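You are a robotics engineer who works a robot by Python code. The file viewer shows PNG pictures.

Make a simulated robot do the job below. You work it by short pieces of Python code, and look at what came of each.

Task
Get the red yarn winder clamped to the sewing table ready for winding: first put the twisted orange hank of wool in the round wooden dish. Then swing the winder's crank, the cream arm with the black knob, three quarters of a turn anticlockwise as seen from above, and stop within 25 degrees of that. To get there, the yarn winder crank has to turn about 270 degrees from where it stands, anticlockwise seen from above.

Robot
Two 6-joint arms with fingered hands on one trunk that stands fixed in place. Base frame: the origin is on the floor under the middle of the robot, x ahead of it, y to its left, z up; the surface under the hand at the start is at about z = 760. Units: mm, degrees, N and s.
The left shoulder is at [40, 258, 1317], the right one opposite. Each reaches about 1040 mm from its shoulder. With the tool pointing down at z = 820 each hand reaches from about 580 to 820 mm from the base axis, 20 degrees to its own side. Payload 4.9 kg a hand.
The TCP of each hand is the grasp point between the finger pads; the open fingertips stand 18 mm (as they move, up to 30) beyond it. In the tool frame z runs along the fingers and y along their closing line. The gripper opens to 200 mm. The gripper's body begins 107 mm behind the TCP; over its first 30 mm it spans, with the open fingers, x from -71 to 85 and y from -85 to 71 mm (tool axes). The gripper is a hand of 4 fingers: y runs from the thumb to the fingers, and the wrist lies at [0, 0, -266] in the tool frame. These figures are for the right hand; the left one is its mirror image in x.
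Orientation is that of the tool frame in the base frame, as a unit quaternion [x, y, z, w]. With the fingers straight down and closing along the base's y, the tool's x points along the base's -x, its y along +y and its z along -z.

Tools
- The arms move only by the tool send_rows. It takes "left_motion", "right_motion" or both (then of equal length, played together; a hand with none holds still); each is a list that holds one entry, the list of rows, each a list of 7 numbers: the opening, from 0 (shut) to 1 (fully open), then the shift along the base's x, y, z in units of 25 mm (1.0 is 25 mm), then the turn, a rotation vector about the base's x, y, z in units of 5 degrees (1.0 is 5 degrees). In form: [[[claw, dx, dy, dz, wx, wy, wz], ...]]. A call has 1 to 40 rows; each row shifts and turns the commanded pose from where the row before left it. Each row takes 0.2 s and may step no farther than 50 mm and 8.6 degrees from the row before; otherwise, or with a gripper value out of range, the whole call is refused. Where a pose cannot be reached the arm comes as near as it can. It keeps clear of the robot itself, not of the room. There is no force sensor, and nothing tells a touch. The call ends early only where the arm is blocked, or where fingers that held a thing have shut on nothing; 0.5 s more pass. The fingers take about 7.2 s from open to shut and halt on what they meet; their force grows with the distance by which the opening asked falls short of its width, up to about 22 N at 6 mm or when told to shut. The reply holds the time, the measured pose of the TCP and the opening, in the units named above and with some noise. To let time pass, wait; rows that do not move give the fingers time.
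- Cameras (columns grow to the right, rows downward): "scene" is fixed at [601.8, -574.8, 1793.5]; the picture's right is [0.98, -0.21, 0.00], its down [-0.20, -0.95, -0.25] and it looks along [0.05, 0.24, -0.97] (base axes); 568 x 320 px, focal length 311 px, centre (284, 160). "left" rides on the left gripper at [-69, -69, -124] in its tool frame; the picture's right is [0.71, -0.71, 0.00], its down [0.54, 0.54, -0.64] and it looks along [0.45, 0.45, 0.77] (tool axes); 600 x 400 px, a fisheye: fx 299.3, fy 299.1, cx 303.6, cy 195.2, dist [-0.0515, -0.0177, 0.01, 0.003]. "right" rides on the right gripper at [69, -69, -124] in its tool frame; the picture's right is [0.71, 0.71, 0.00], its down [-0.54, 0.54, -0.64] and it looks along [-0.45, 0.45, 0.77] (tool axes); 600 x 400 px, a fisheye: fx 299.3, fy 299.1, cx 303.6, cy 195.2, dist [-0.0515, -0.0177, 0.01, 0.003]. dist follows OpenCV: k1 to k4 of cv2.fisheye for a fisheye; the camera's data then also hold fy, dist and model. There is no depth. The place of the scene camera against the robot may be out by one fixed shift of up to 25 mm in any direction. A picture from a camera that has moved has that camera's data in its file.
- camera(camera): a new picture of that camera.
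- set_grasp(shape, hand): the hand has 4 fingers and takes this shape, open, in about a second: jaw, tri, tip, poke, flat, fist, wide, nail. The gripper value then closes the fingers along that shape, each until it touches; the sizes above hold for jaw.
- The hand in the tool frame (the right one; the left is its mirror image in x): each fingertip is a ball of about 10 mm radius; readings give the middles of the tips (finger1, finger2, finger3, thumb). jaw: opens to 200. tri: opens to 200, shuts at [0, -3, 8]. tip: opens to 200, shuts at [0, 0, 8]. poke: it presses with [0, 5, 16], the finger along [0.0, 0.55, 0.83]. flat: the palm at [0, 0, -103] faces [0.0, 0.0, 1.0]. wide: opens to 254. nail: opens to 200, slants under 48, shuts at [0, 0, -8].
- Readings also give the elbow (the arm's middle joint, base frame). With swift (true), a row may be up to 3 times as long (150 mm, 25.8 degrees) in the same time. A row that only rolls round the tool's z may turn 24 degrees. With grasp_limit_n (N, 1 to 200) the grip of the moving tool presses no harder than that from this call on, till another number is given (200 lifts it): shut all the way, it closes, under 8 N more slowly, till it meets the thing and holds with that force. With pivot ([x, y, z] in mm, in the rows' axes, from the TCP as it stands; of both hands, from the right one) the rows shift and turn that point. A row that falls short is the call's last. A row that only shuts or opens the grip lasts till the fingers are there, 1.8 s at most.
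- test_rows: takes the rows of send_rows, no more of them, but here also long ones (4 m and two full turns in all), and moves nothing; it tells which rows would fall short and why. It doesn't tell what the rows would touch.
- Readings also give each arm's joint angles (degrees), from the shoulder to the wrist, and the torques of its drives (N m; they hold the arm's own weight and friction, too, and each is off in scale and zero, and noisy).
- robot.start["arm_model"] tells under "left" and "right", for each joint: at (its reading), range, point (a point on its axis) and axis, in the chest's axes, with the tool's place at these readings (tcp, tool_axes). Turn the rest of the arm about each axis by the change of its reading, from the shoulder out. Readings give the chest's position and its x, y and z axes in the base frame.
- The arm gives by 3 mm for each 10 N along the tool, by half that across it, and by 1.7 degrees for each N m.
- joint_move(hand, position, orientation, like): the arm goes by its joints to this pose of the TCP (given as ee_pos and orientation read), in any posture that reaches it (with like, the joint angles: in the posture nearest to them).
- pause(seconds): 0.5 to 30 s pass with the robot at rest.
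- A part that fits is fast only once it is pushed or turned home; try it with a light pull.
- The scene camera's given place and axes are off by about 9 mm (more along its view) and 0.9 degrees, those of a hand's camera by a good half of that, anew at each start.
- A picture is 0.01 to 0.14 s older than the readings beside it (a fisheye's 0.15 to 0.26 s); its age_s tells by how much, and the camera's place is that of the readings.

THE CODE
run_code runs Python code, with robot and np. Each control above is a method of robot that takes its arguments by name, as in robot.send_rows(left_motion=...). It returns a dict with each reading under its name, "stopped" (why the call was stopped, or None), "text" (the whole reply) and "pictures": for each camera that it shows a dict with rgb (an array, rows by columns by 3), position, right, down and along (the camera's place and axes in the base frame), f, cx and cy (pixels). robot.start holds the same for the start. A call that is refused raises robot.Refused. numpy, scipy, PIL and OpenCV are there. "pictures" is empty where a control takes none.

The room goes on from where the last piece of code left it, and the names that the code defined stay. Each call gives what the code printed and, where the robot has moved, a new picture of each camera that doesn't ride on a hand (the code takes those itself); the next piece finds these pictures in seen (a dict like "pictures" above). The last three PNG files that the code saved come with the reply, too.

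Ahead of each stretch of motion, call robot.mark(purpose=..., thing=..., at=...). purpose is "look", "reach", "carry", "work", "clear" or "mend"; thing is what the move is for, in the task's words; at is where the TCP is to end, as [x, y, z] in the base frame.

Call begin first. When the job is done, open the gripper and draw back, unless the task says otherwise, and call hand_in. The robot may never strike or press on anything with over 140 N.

Request:
begin()

```text
The code runs in /workdir/runs/start0.
time_s: 0.0
left_ee_pos: [746.6, -49.0, 1052.2]
left_orientation: [0.252, 0.968, 0.001, -0.001]
left_grip_width: 199.8
left_shape: jaw
left_fingertips: [[-109.0, 0.8, 7.9], [-0.8, 110.2, 8.3], [110.2, -0.5, 7.2], [-0.3, -109.9, 7.7]]
left_joint angles: [88.8, -23.5, 0.0, 2.3, 35.7, -111.4, 120.6]
left_joint torques: [32.87, -1.56, 0.66, 11.52, 0.01, 0.12, -0.11]
left_elbow: [382.7, 110.3, 1344.5]
right_ee_pos: [470.0, -537.7, 1071.1]
right_orientation: [0.251, 0.968, 0.0, 0.0]
right_grip_width: 199.9
right_shape: jaw
right_fingertips: [[108.4, 0.0, 7.9], [-0.3, 108.3, 8.1], [-108.9, -0.4, 7.9], [-0.1, -109.1, 8.5]]
right_joint angles: [-8.4, 106.7, 0.0, 106.7, -103.8, 92.2, 108.0]
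right_joint torques: [13.71, 23.36, -1.08, -2.96, -0.19, -0.17, 0.11]
right_elbow: [87.9, -614.9, 1418.5]
chest position: [0.2, -0.7, 1316.2]
chest axes: [[1.0, 0.0, 0.0], [0.0, 1.0, 0.0], [0.0, 0.0, 1.0]]
at 0 s; pictures: scene
```

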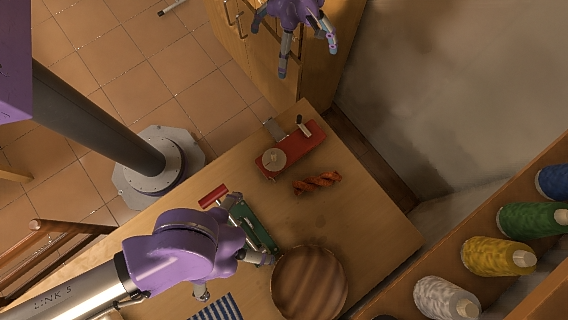

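```python
from PIL import Image
import json
print(robot.start.keys())
print(robot.start['text'])
print(robot.start['arm_model'])
def save(p,name,scale=1,box=None):
    im=Image.fromarray(p['rgb'])
    if box: im=im.crop(box)
    im=im.resize((int(im.width*scale),int(im.height*scale)),Image.LANCZOS)
    im.save(name)
S=robot.camera(camera='scene')['pictures']['scene']
Rr=robot.camera(camera='right'); R0=Rr['pictures']['right']
L0=robot.camera(camera='left')['pictures']['left']
for p in (S,R0,L0): print({k:v for k,v in p.items() if k!='rgb'})
save(S,'s.png',5,(180,90,400,320)); save(R0,'r.png',2); save(L0,'l.png',2)
```

```text
dict_keys(['stopped', 'text', 'time_s', 'left_ee_pos', 'left_orientation', 'left_grip_width', 'left_shape', 'left_fingertips', 'left_joint angles', 'left_joint torques', 'left_elbow', 'right_ee_pos', 'right_orientation', 'right_grip_width', 'right_shape', 'right_fingertips', 'right_joint angles', 'right_joint torques', 'right_elbow', 'chest position', 'chest axes', 'pictures', 'arm_model'])
time_s: 0.0
left_ee_pos: [746.6, -49.0, 1052.2]
left_orientation: [0.252, 0.968, 0.001, -0.001]
left_grip_width: 199.8
left_shape: jaw
left_fingertips: [[-109.0, 0.8, 7.9], [-0.8, 110.2, 8.3], [110.2, -0.5, 7.2], [-0.3, -109.9, 7.7]]
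left_joint angles: [88.8, -23.5, 0.0, 2.3, 35.7, -111.4, 120.6]
left_joint torques: [32.87, -1.56, 0.66, 11.52, 0.01, 0.12, -0.11]
left_elbow: [382.7, 110.3, 1344.5]
right_ee_pos: [470.0, -537.7, 1071.1]
right_orientation: [0.251, 0.968, 0.0, 0.0]
right_grip_width: 199.9
right_shape: jaw
right_fingertips: [[108.4, 0.0, 7.9], [-0.3, 108.3, 8.1], [-108.9, -0.4, 7.9], [-0.1, -109.1, 8.5]]
right_joint angles: [-8.4, 106.7, 0.0, 106.7, -103.8, 92.2, 108.0]
right_joint torques: [13.71, 23.36, -1.08, -2.96, -0.19, -0.17, 0.11]
right_elbow: [87.9, -614.9, 1418.5]
chest position: [0.2, -0.7, 1316.2]
chest axes: [[1.0, 0.0, 0.0], [0.0, 1.0, 0.0], [0.0, 0.0, 1.0]]
{'left': {'at': [88.78, -23.49, 0.0, 2.29, 35.75, -111.38, 120.62], 'range': [[-66.0, 170.0], [-23.0, 147.0], [0.0, 0.0], [2.0, 144.0], [-164.0, 164.0], [-164.0, 164.0], [-172.0, 172.0]], 'point': [[40.0, 181.6, 0.0], [40.0, 258.1, 0.0], [142.7, 213.5, -2.2], [382.9, 109.4, 25.5], [500.1, 58.2, -4.7], [748.2, -49.6, 0.8], [748.1, -49.5, -54.2]], 'axis': [[0.0, -1.0, 0.0], [0.0213, 0.0, 0.9998], [0.0, 0.0, 0.0], [-0.3985, -0.9171, 0.0085], [-0.9171, 0.3982, -0.0204], [-0.7465, -0.4373, 0.5015], [0.0025, -0.0011, 1.0]], 'slides': [False, False, False, False, False, False, False], 'tcp': [747.6, -49.3, -264.9], 'tool_axes': [[-0.8739, 0.4861, 0.0027], [0.4861, 0.8739, -0.0002], [-0.0025, 0.0011, -1.0]]}, 'right': {'at': [-8.41, 106.65, 0.0, 106.66, -103.84, 92.2, 108.0], 'range': [[-66.0, 170.0], [-23.0, 147.0], [0.0, 0.0], [2.0, 144.0], [-164.0, 164.0], [-164.0, 164.0], [-172.0, 172.0]], 'point': [[40.0, -181.7, 0.0], [40.0, -258.1, 0.0], [44.7, -365.4, 31.7], [88.0, -615.6, 101.0], [217.8, -610.7, 80.3], [470.9, -536.4, 20.5], [470.9, -536.4, -34.5]], 'axis': [[0.0, -1.0, 0.0], [-0.9893, 0.0, 0.1462], [0.0, 0.0, 0.0], [0.1401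, 0.2865, 0.9478], [0.9357, 0.2747, -0.2213], [0.1668, 0.8498, -0.5001], [0.0, 0.0001, -1.0]], 'slides': [False, False, False, False, False, False, False], 'tcp': [470.9, -536.4, -245.3], 'tool_axes': [[-0.8738, 0.4864, 0.0], [0.4864, 0.8738, 0.0001], [0.0, 0.0001, -1.0]]}}
{'position': array([ 601.8, -574.8, 1793.5]), 'right': array([ 0.9777, -0.2099,  0.    ]), 'down': array([-0.2033, -0.947 , -0.2486]), 'along': array([ 0.0522,  0.2431, -0.9686]), 'f': 311.4, 'cx': 284.0, 'cy': 160.0, 'age_s': 0.029}
{'position': array([ 376.7, -562.7, 1194. ]), 'right': array([-2.750e-01,  9.614e-01, -4.000e-04]), 'down': array([0.7367, 0.2111, 0.6424]), 'along': array([ 0.6178,  0.1764, -0.7664]), 'f': 299.3, 'cx': 303.6, 'cy': 195.2, 'fy': 299.1, 'dist': array([-0.0515, -0.0177,  0.01  ,  0.003 ]), 'model': 'fisheye', 'age_s': 0.18}
{'position': array([ 774.7, -144. , 1175.6]), 'right': array([-0.9618, -0.2738,  0.0018]), 'down': array([-0.2084,  0.7367,  0.6434]), 'along': array([-0.1775,  0.6184, -0.7655]), 'f': 299.3, 'cx': 303.6, 'cy': 195.2, 'fy': 299.1, 'dist': array([-0.0515, -0.0177,  0.01  ,  0.003 ]), 'model': 'fisheye', 'age_s': 0.216}
at 0 s; pictures: s.png, r.png, l.png
```

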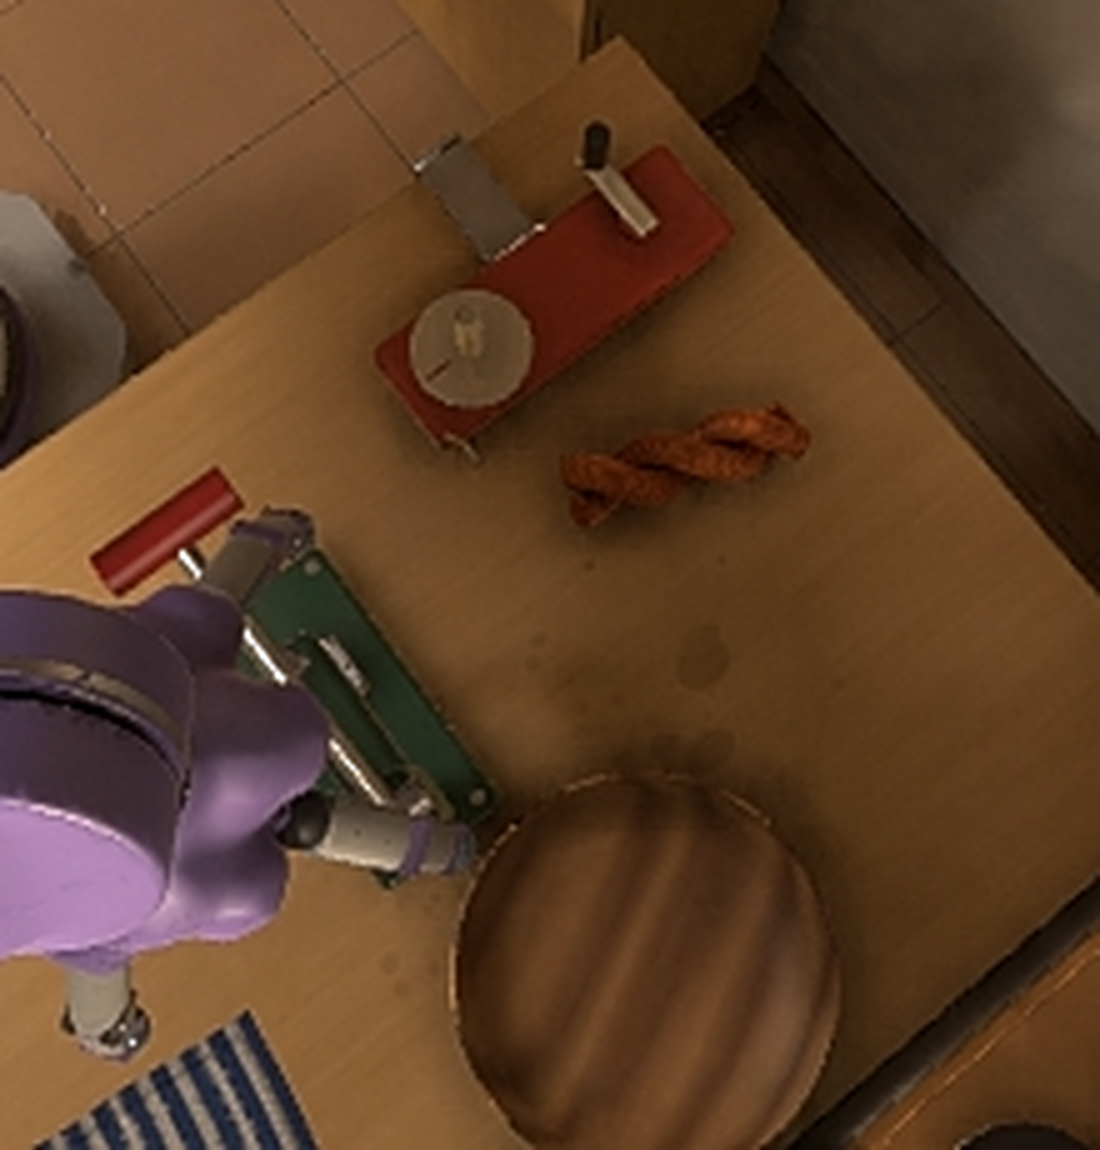

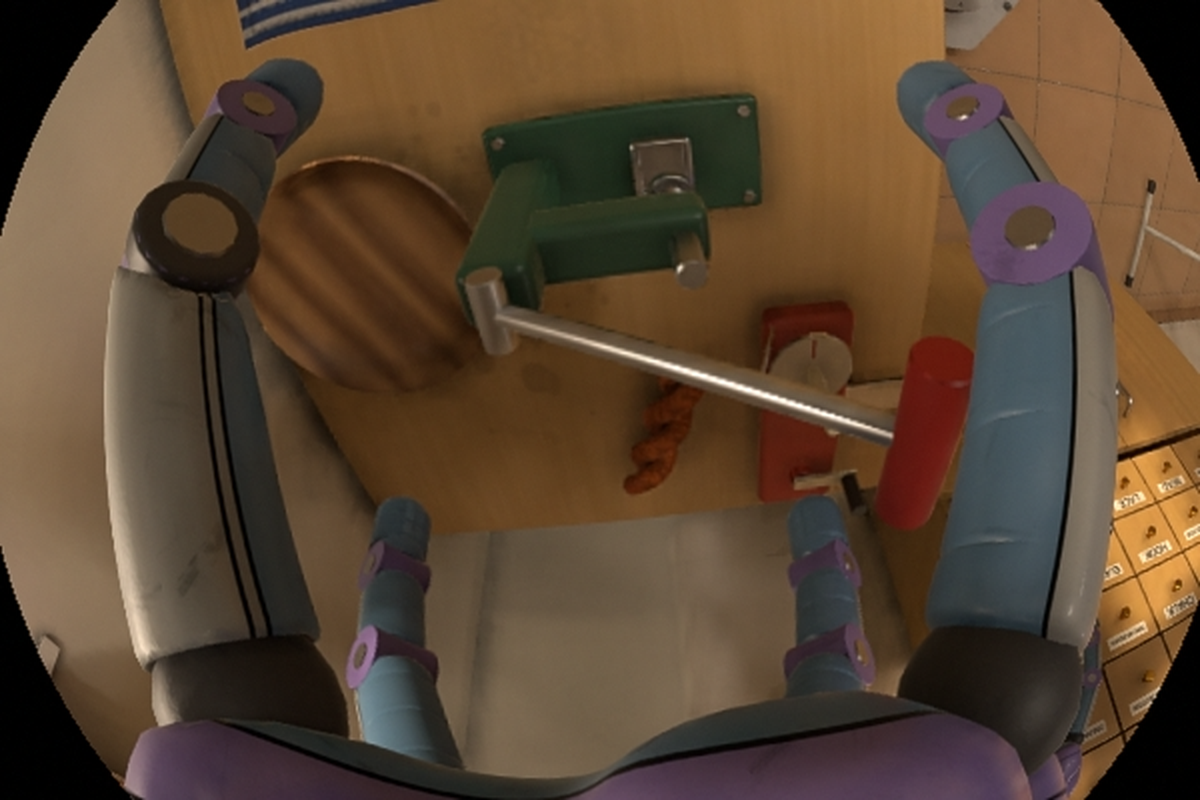

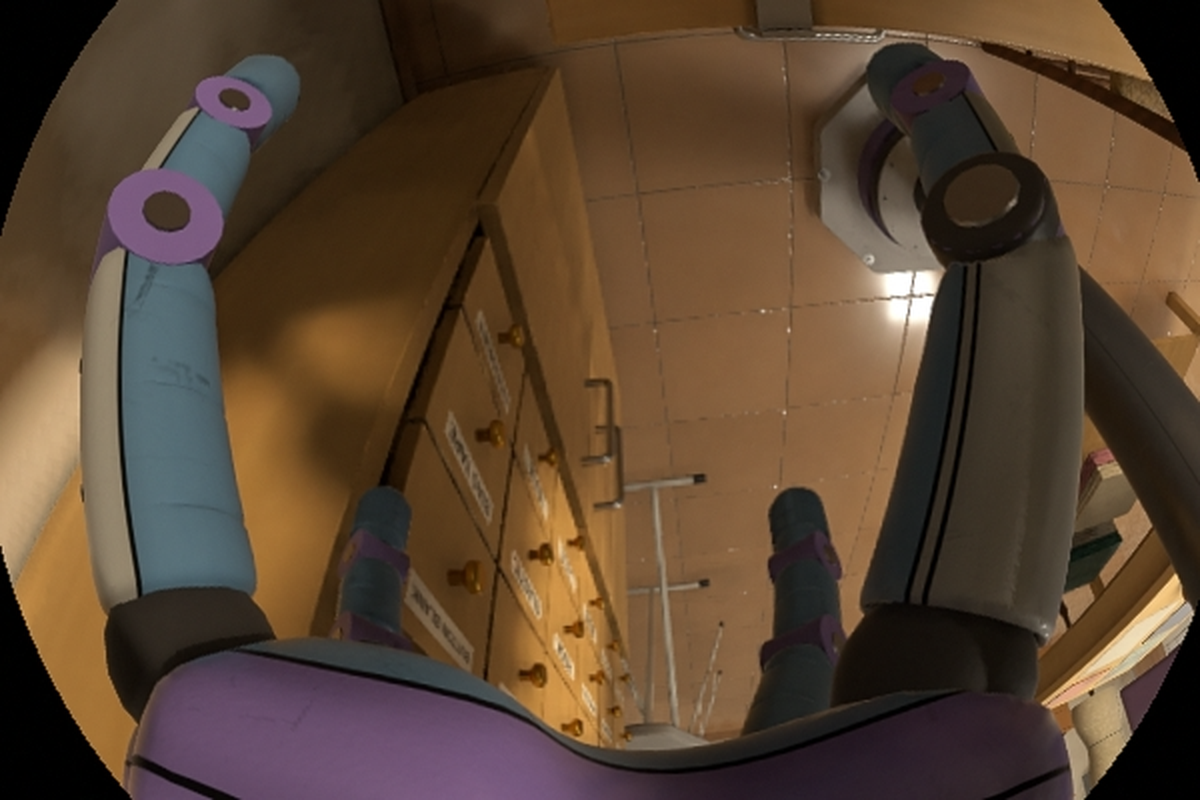

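```python
import cv2
from scipy.spatial.transform import Rotation as Rot
def ray(p,u,v):
    if p.get('model')=='fisheye':
        K=np.array([[p['f'],0,p['cx']],[0,p['fy'],p['cy']],[0,0,1.]])
        xd=(u-p['cx'])/p['f']; yd=(v-p['cy'])/p['fy']; rd=np.hypot(xd,yd)
        k=p['dist']; th=rd
        for i in range(30):
            th-= (th*(1+k[0]*th**2+k[1]*th**4+k[2]*th**6+k[3]*th**8)-rd)/(1+3*k[0]*th**2+5*k[1]*th**4+7*k[2]*th**6+9*k[3]*th**8)
        d=np.array([xd/rd*np.sin(th),yd/rd*np.sin(th),np.cos(th)])
    else:
        d=np.array([(u-p['cx'])/p['f'],(v-p['cy'])/p['f'],1.])
    d=d[0]*p['right']+d[1]*p['down']+d[2]*p['along']
    return np.array(p['position']),d/np.linalg.norm(d)
def onz(p,u,v,z):
    o,d=ray(p,u,v); return o+d*(z-o[2])/d[2]
def proj(p,X):
    X=np.array(X,float)-p['position']; x,y,z=X@p['right'],X@p['down'],X@p['along']
    if p.get('model')=='fisheye':
        r=np.hypot(x,y); th=np.arctan2(r,z); k=p['dist']
        rd=th*(1+k[0]*th**2+k[1]*th**4+k[2]*th**6+k[3]*th**8)
        return np.array([p['cx']+p['f']*rd*x/r,p['cy']+p['fy']*rd*y/r])
    return np.array([p['cx']+p['f']*x/z,p['cy']+p['f']*y/z])
def tri(obs):
    A=np.zeros((3,3));b=np.zeros(3);rs=[]
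    for p,u,v in obs:
        o,d=ray(p,u,v);M=np.eye(3)-np.outer(d,d);A+=M;b+=M@o;rs.append((o,M))
    X=np.linalg.solve(A,b)
    return X.round(1),[round(float(np.linalg.norm(M@(X-o))),1) for o,M in rs]
np.set_printoptions(suppress=True,precision=1)
def s5(x,y): return (S,180+x/5-0.5,90+y/5-0.5)
def r2(x,y): return (R0,x/2-.5,y/2-.5)
print('knob top',tri([s5(598,133),r2(860,507)]))
print('knob base',tri([s5(595,163),r2(848,478)]))
print('crank hub end',tri([s5(648,230),r2(797,484)]))
print('green screw',tri([s5(312,567),r2(749,197)]))
print('handle end',tri([s5(230,486),r2(903,510)]))
print('handle end2',tri([s5(105,576),r2(940,362)]))
print('winder corner',tri([s5(735,233),r2(760,500)]))
print('hank end',tri([s5(803,432),r2(635,488)]))
print('table corner',onz(*s5(622,37),760),onz(S,423,241,760), onz(*s5(0,470),760))
for n,xy in dict(hankA=(570,490),hankB=(805,430),hankC=(685,462),dish=(645,970),dishL=(450,970),dishR=(840,970),spool=(470,348)).items():
    print(n,onz(*s5(*xy),780))
save(S,'s.png',12,(245,100,350,205)); save(R0,'r.png',6,(290,130,470,280))
```

```text
knob top (array([ 730.4, -202.7,  849.7]), [1.9, 1.9])
knob base (array([ 728.4, -208.5,  813.3]), [2.5, 2.5])
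crank hub end (array([ 752.3, -259.9,  810.6]), [3.8, 3.8])
green screw (array([ 493.4, -431.9,  806.2]), [4.5, 4.5])
handle end (array([ 492.6, -427.5, 1080.5]), [2.9, 2.9])
handle end2 (array([ 432.1, -458.6, 1084.8]), [1.2, 1.2])
winder corner (array([ 815. , -265.8,  781.6]), [3.2, 3.2])
hank end (array([ 824.7, -409.8,  786.1]), [4.0, 4.0])
table corner [ 777.2 -100.3  760. ] [1037.6 -671.7  760. ] [ 297.  -321.4  760. ]
hankA [ 667.4 -418.2  780. ]
hankB [ 828.6 -411.7  780. ]
hankC [ 745.6 -415.9  780. ]
dish [ 647.9 -716.3  780. ]
dishL [ 531.6 -691.3  780. ]
dishR [ 764.1 -741.3  780. ]
spool [ 622.6 -310.   780. ]
at 0 s; pictures: s.png, r.png
```

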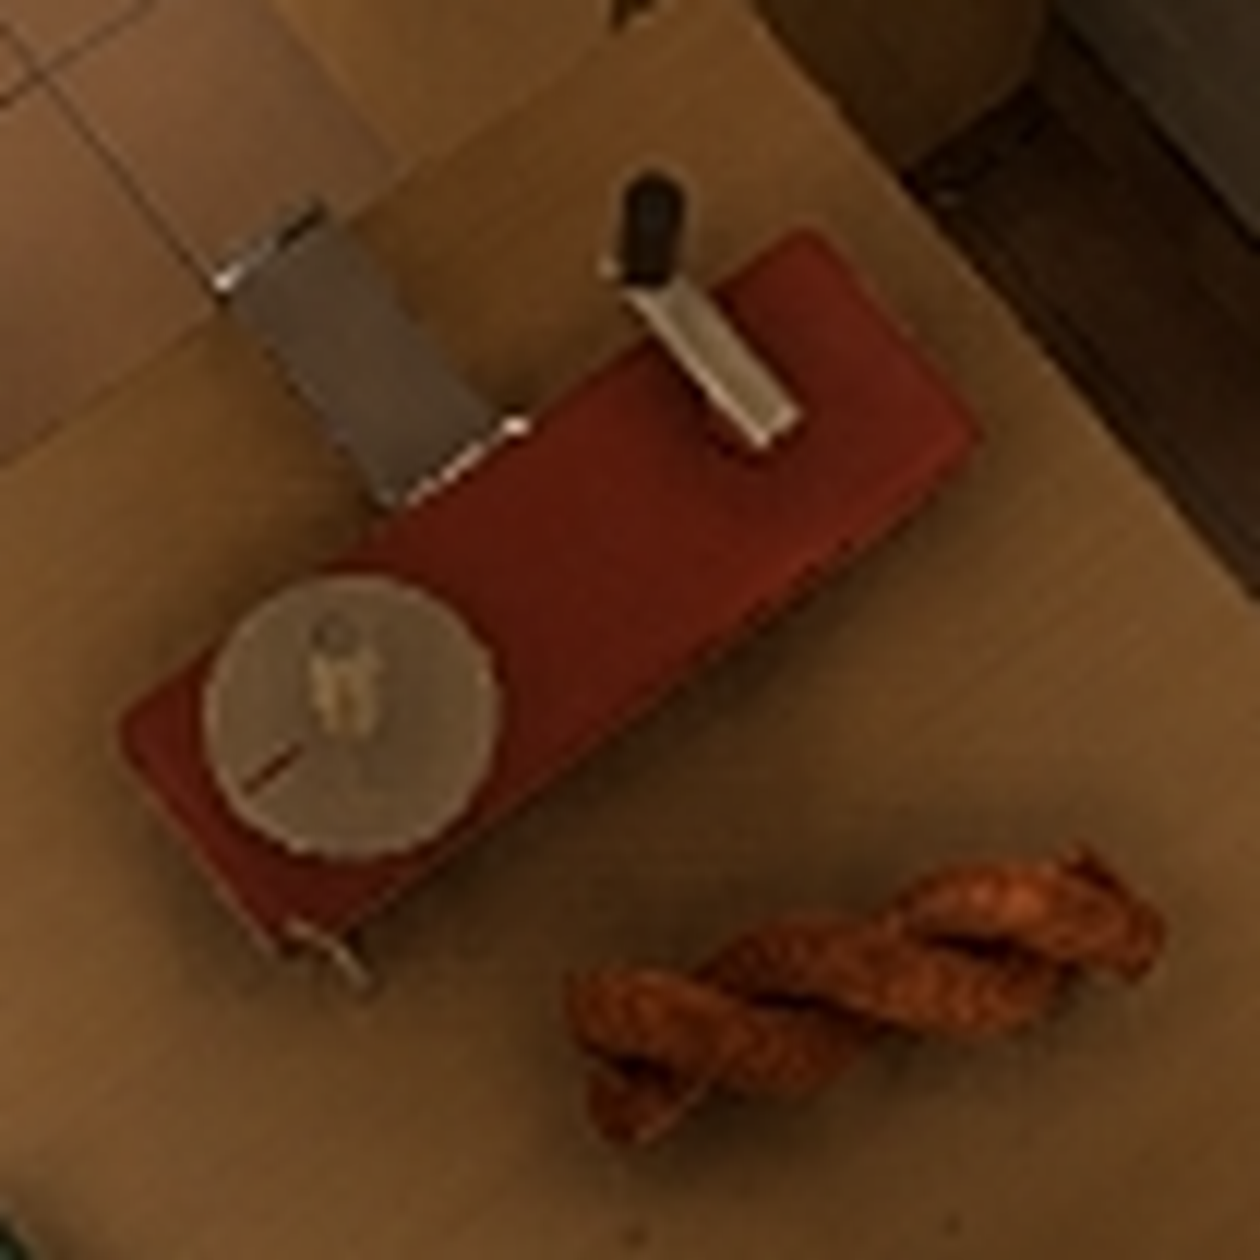

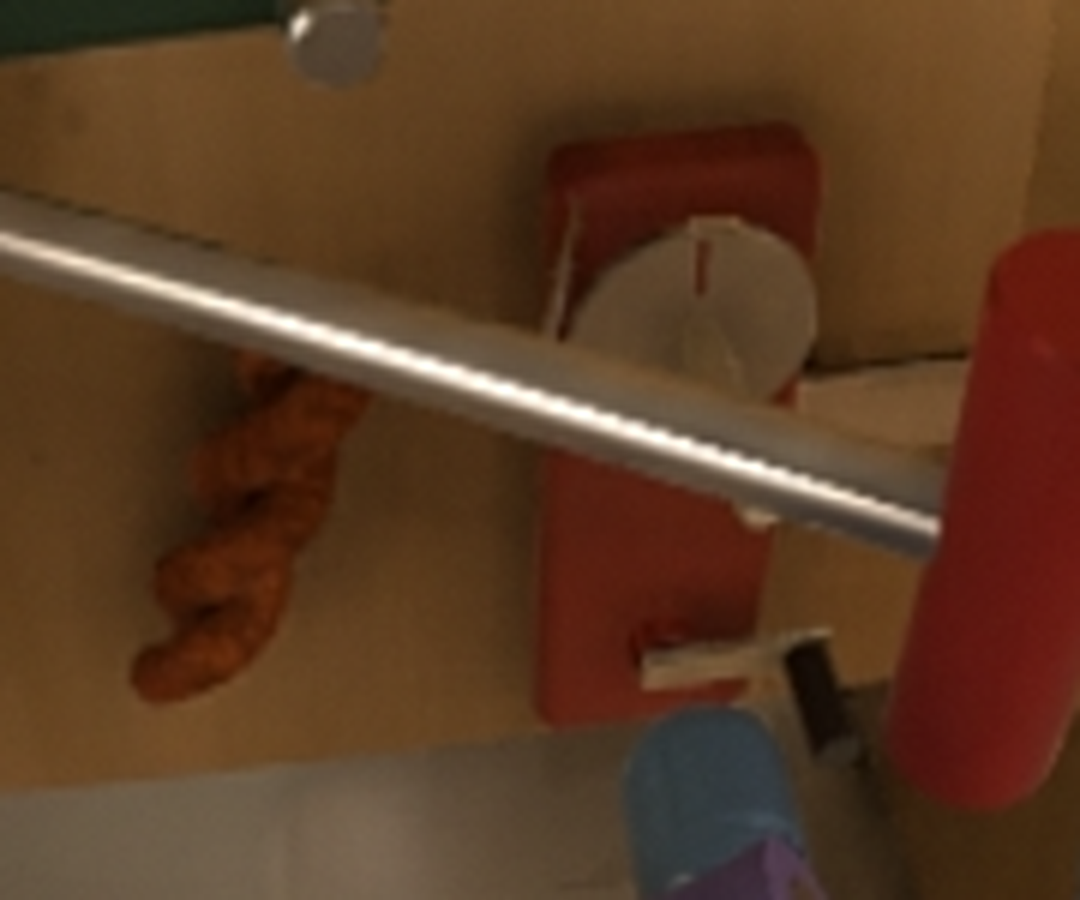

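```python
from PIL import ImageDraw
def overlay(p,pts,name,scale,box=None,lines=(),gain=1.0):
    rgb=np.clip(255*(p['rgb']/255.)**(1/gain),0,255).astype(np.uint8)
    im=Image.fromarray(rgb)
    if box is None: box=(0,0,im.width,im.height)
    im=im.crop(box); im=im.resize((int(im.width*scale),int(im.height*scale)),Image.BICUBIC)
    d=ImageDraw.Draw(im)
    f=lambda X: tuple((proj(p,X)+.5-np.array(box[:2]))*scale)
    for X in pts:
        u,v=f(X); d.ellipse([u-3,v-3,u+3,v+3],outline=(0,255,0))
    for L in lines: d.line([f(X) for X in L],fill=(0,255,255))
    im.save(name)
def tips(r,h):
    R=Rot.from_quat(r[h+'_orientation']); return np.array(r[h+'_ee_pos'])+R.apply(r[h+'_fingertips'])
st=robot.start
tp=list(tips(st,'right'))+list(tips(st,'left'))
print(np.array(tp))
def avg(cam,n=8):
    ps=[robot.camera(camera=cam)['pictures'][cam] for i in range(n)]
    p=dict(ps[0]); p['rgb']=np.mean([q['rgb'] for q in ps],0).round().astype(np.uint8)
    for k in ('position','right','down','along'): p[k]=np.mean([q[k] for q in ps],0)
    return p
S=avg('scene');R0=avg('right');L0=avg('left')
overlay(S,tp+[[0,0,0]],'s.png',3,gain=1.5); overlay(R0,tp[:4],'r.png',3,gain=1.5); overlay(L0,tp[4:],'l.png',3,gain=1.5)
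```

```text
[[ 375.3 -485.  1063.2]
 [ 522.9 -443.2 1063. ]
 [ 565.  -591.  1063.2]
 [ 417.1 -633.1 1062.6]
 [ 842.1 -101.4 1044. ]
 [ 801.    46.8 1044.1]
 [ 650.1    4.3 1045.3]
 [ 693.3 -145.1 1044.3]]
at 0 s; pictures: s.png, r.png, l.png
```

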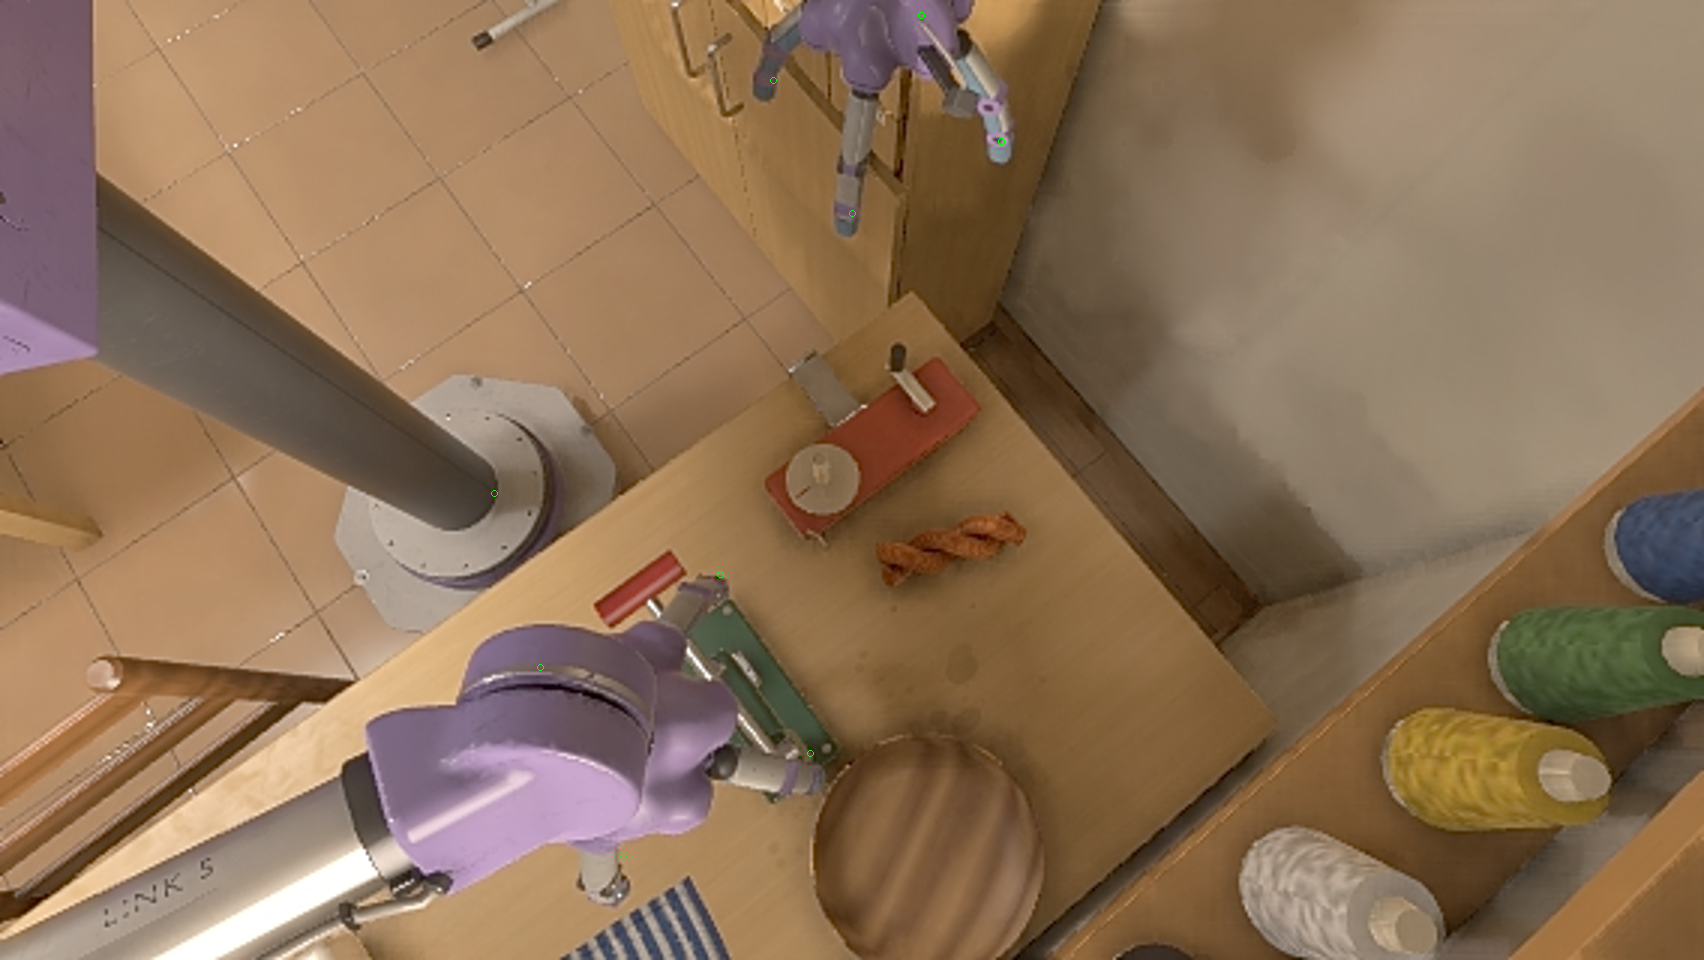

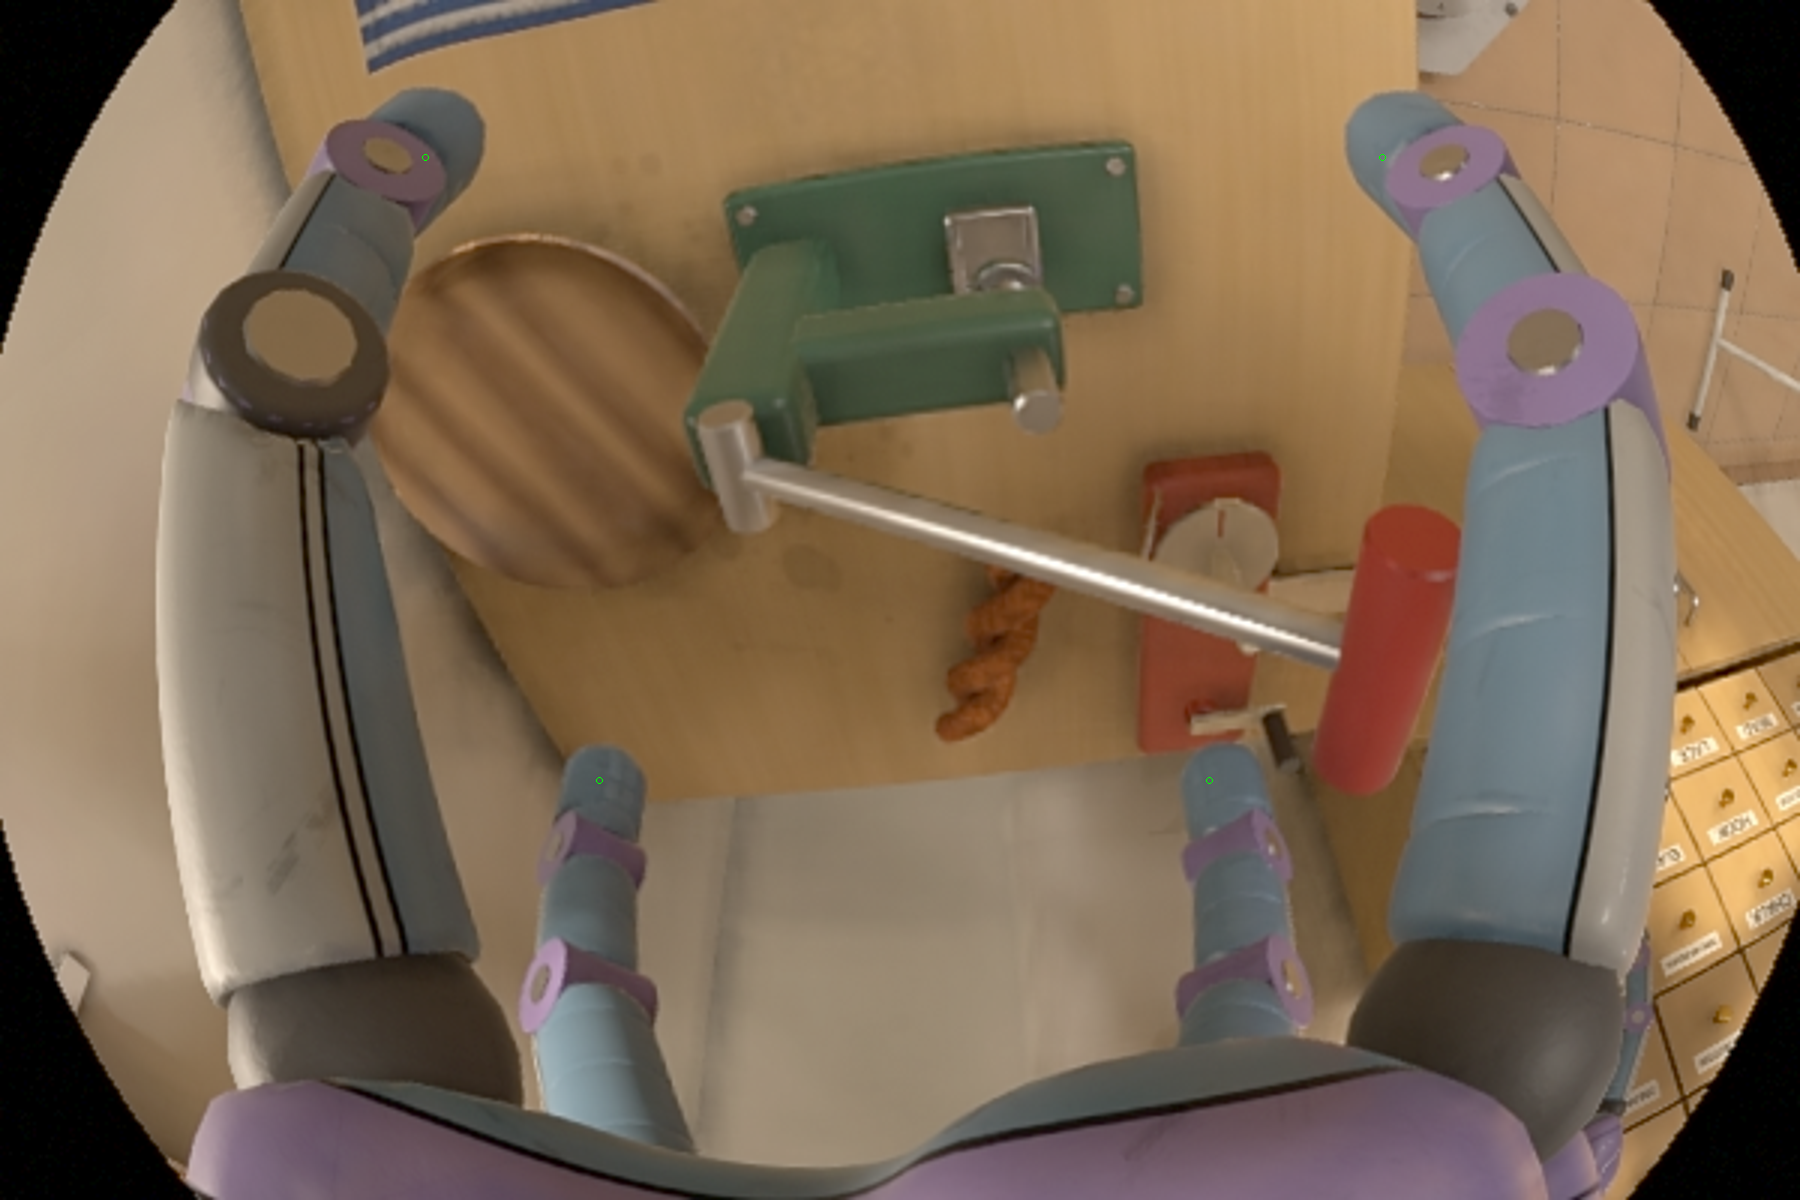

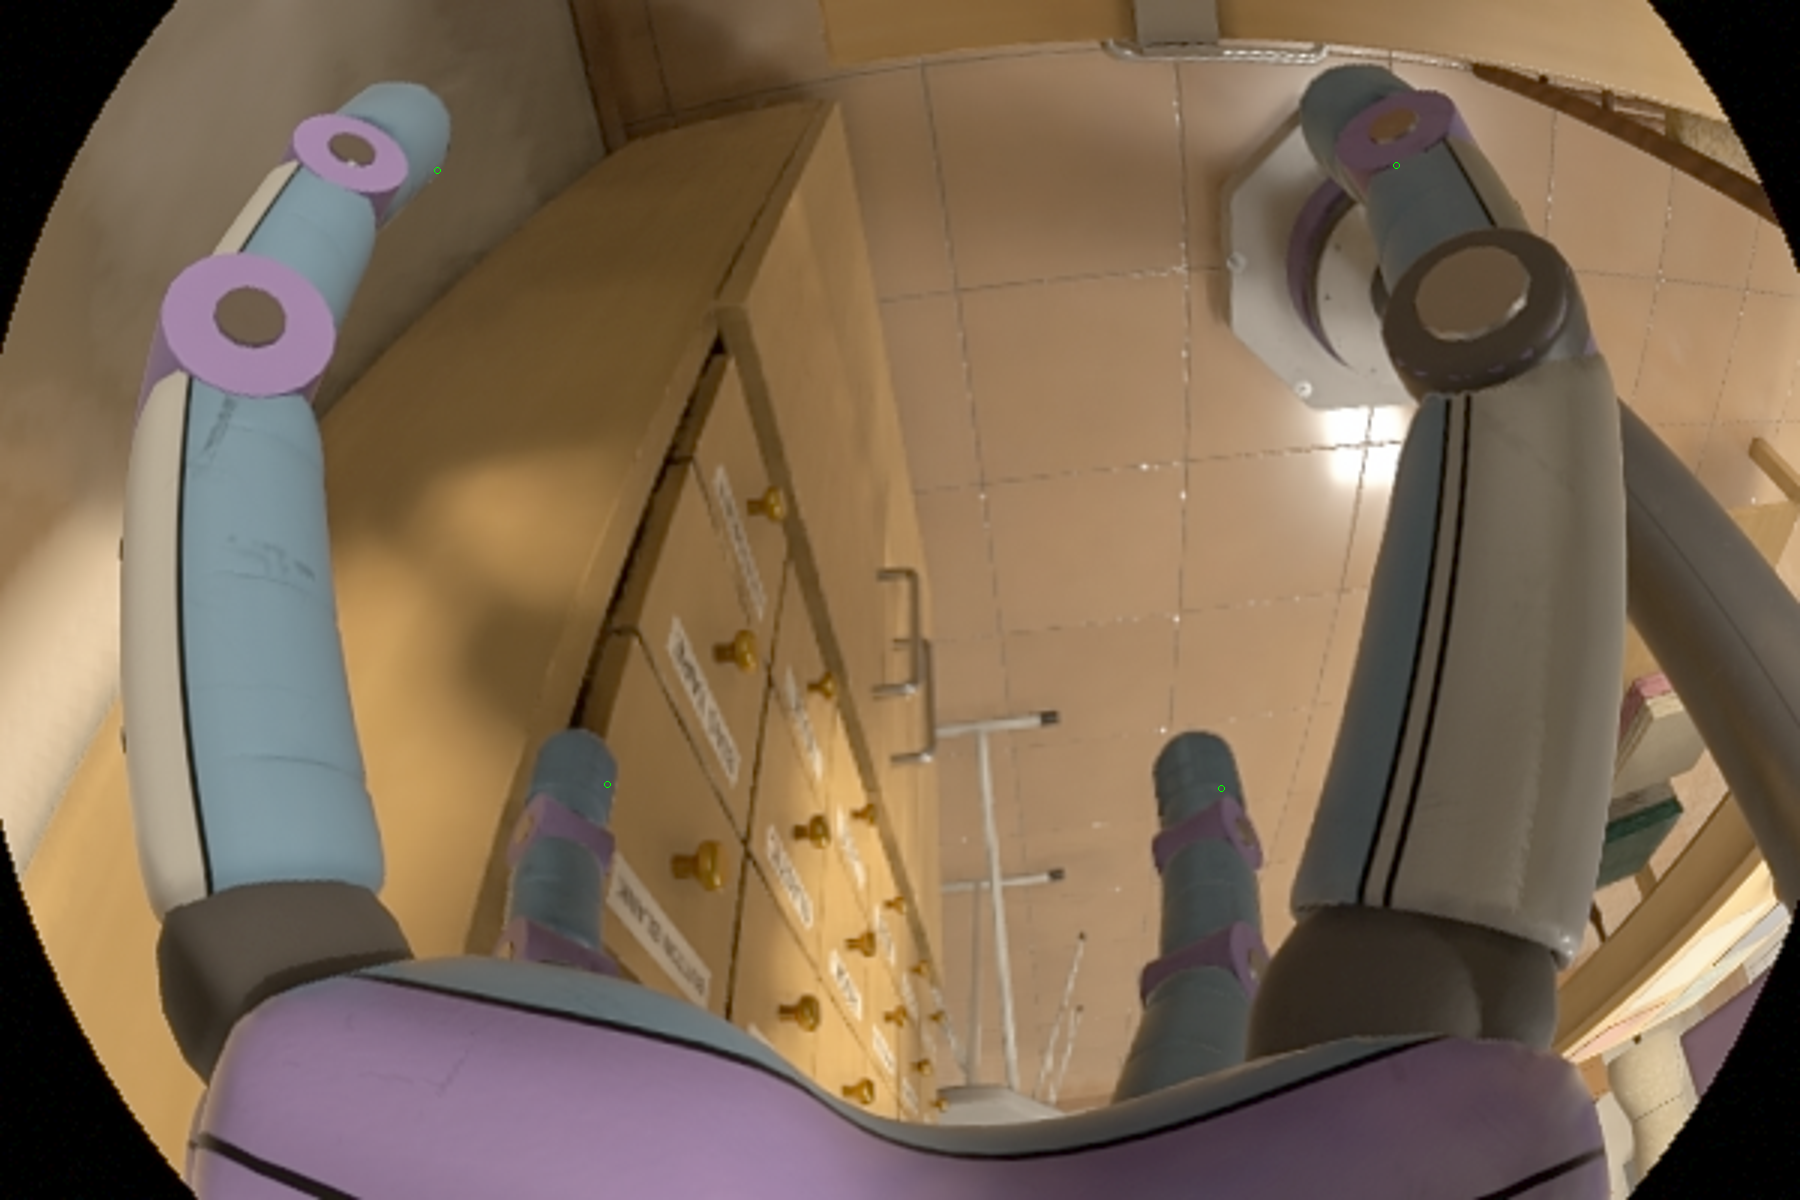

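```python
overlay(S,tp,'s.png',12,(235,0,350,90),gain=1.5); overlay(S,tp,'s2.png',10,(180,175,300,310),gain=1.5); overlay(R0,tp[:4],'r.png',8,(300,140,460,275),gain=1.5)
```

```text
at 0 s; pictures: s.png, s2.png, r.png
```

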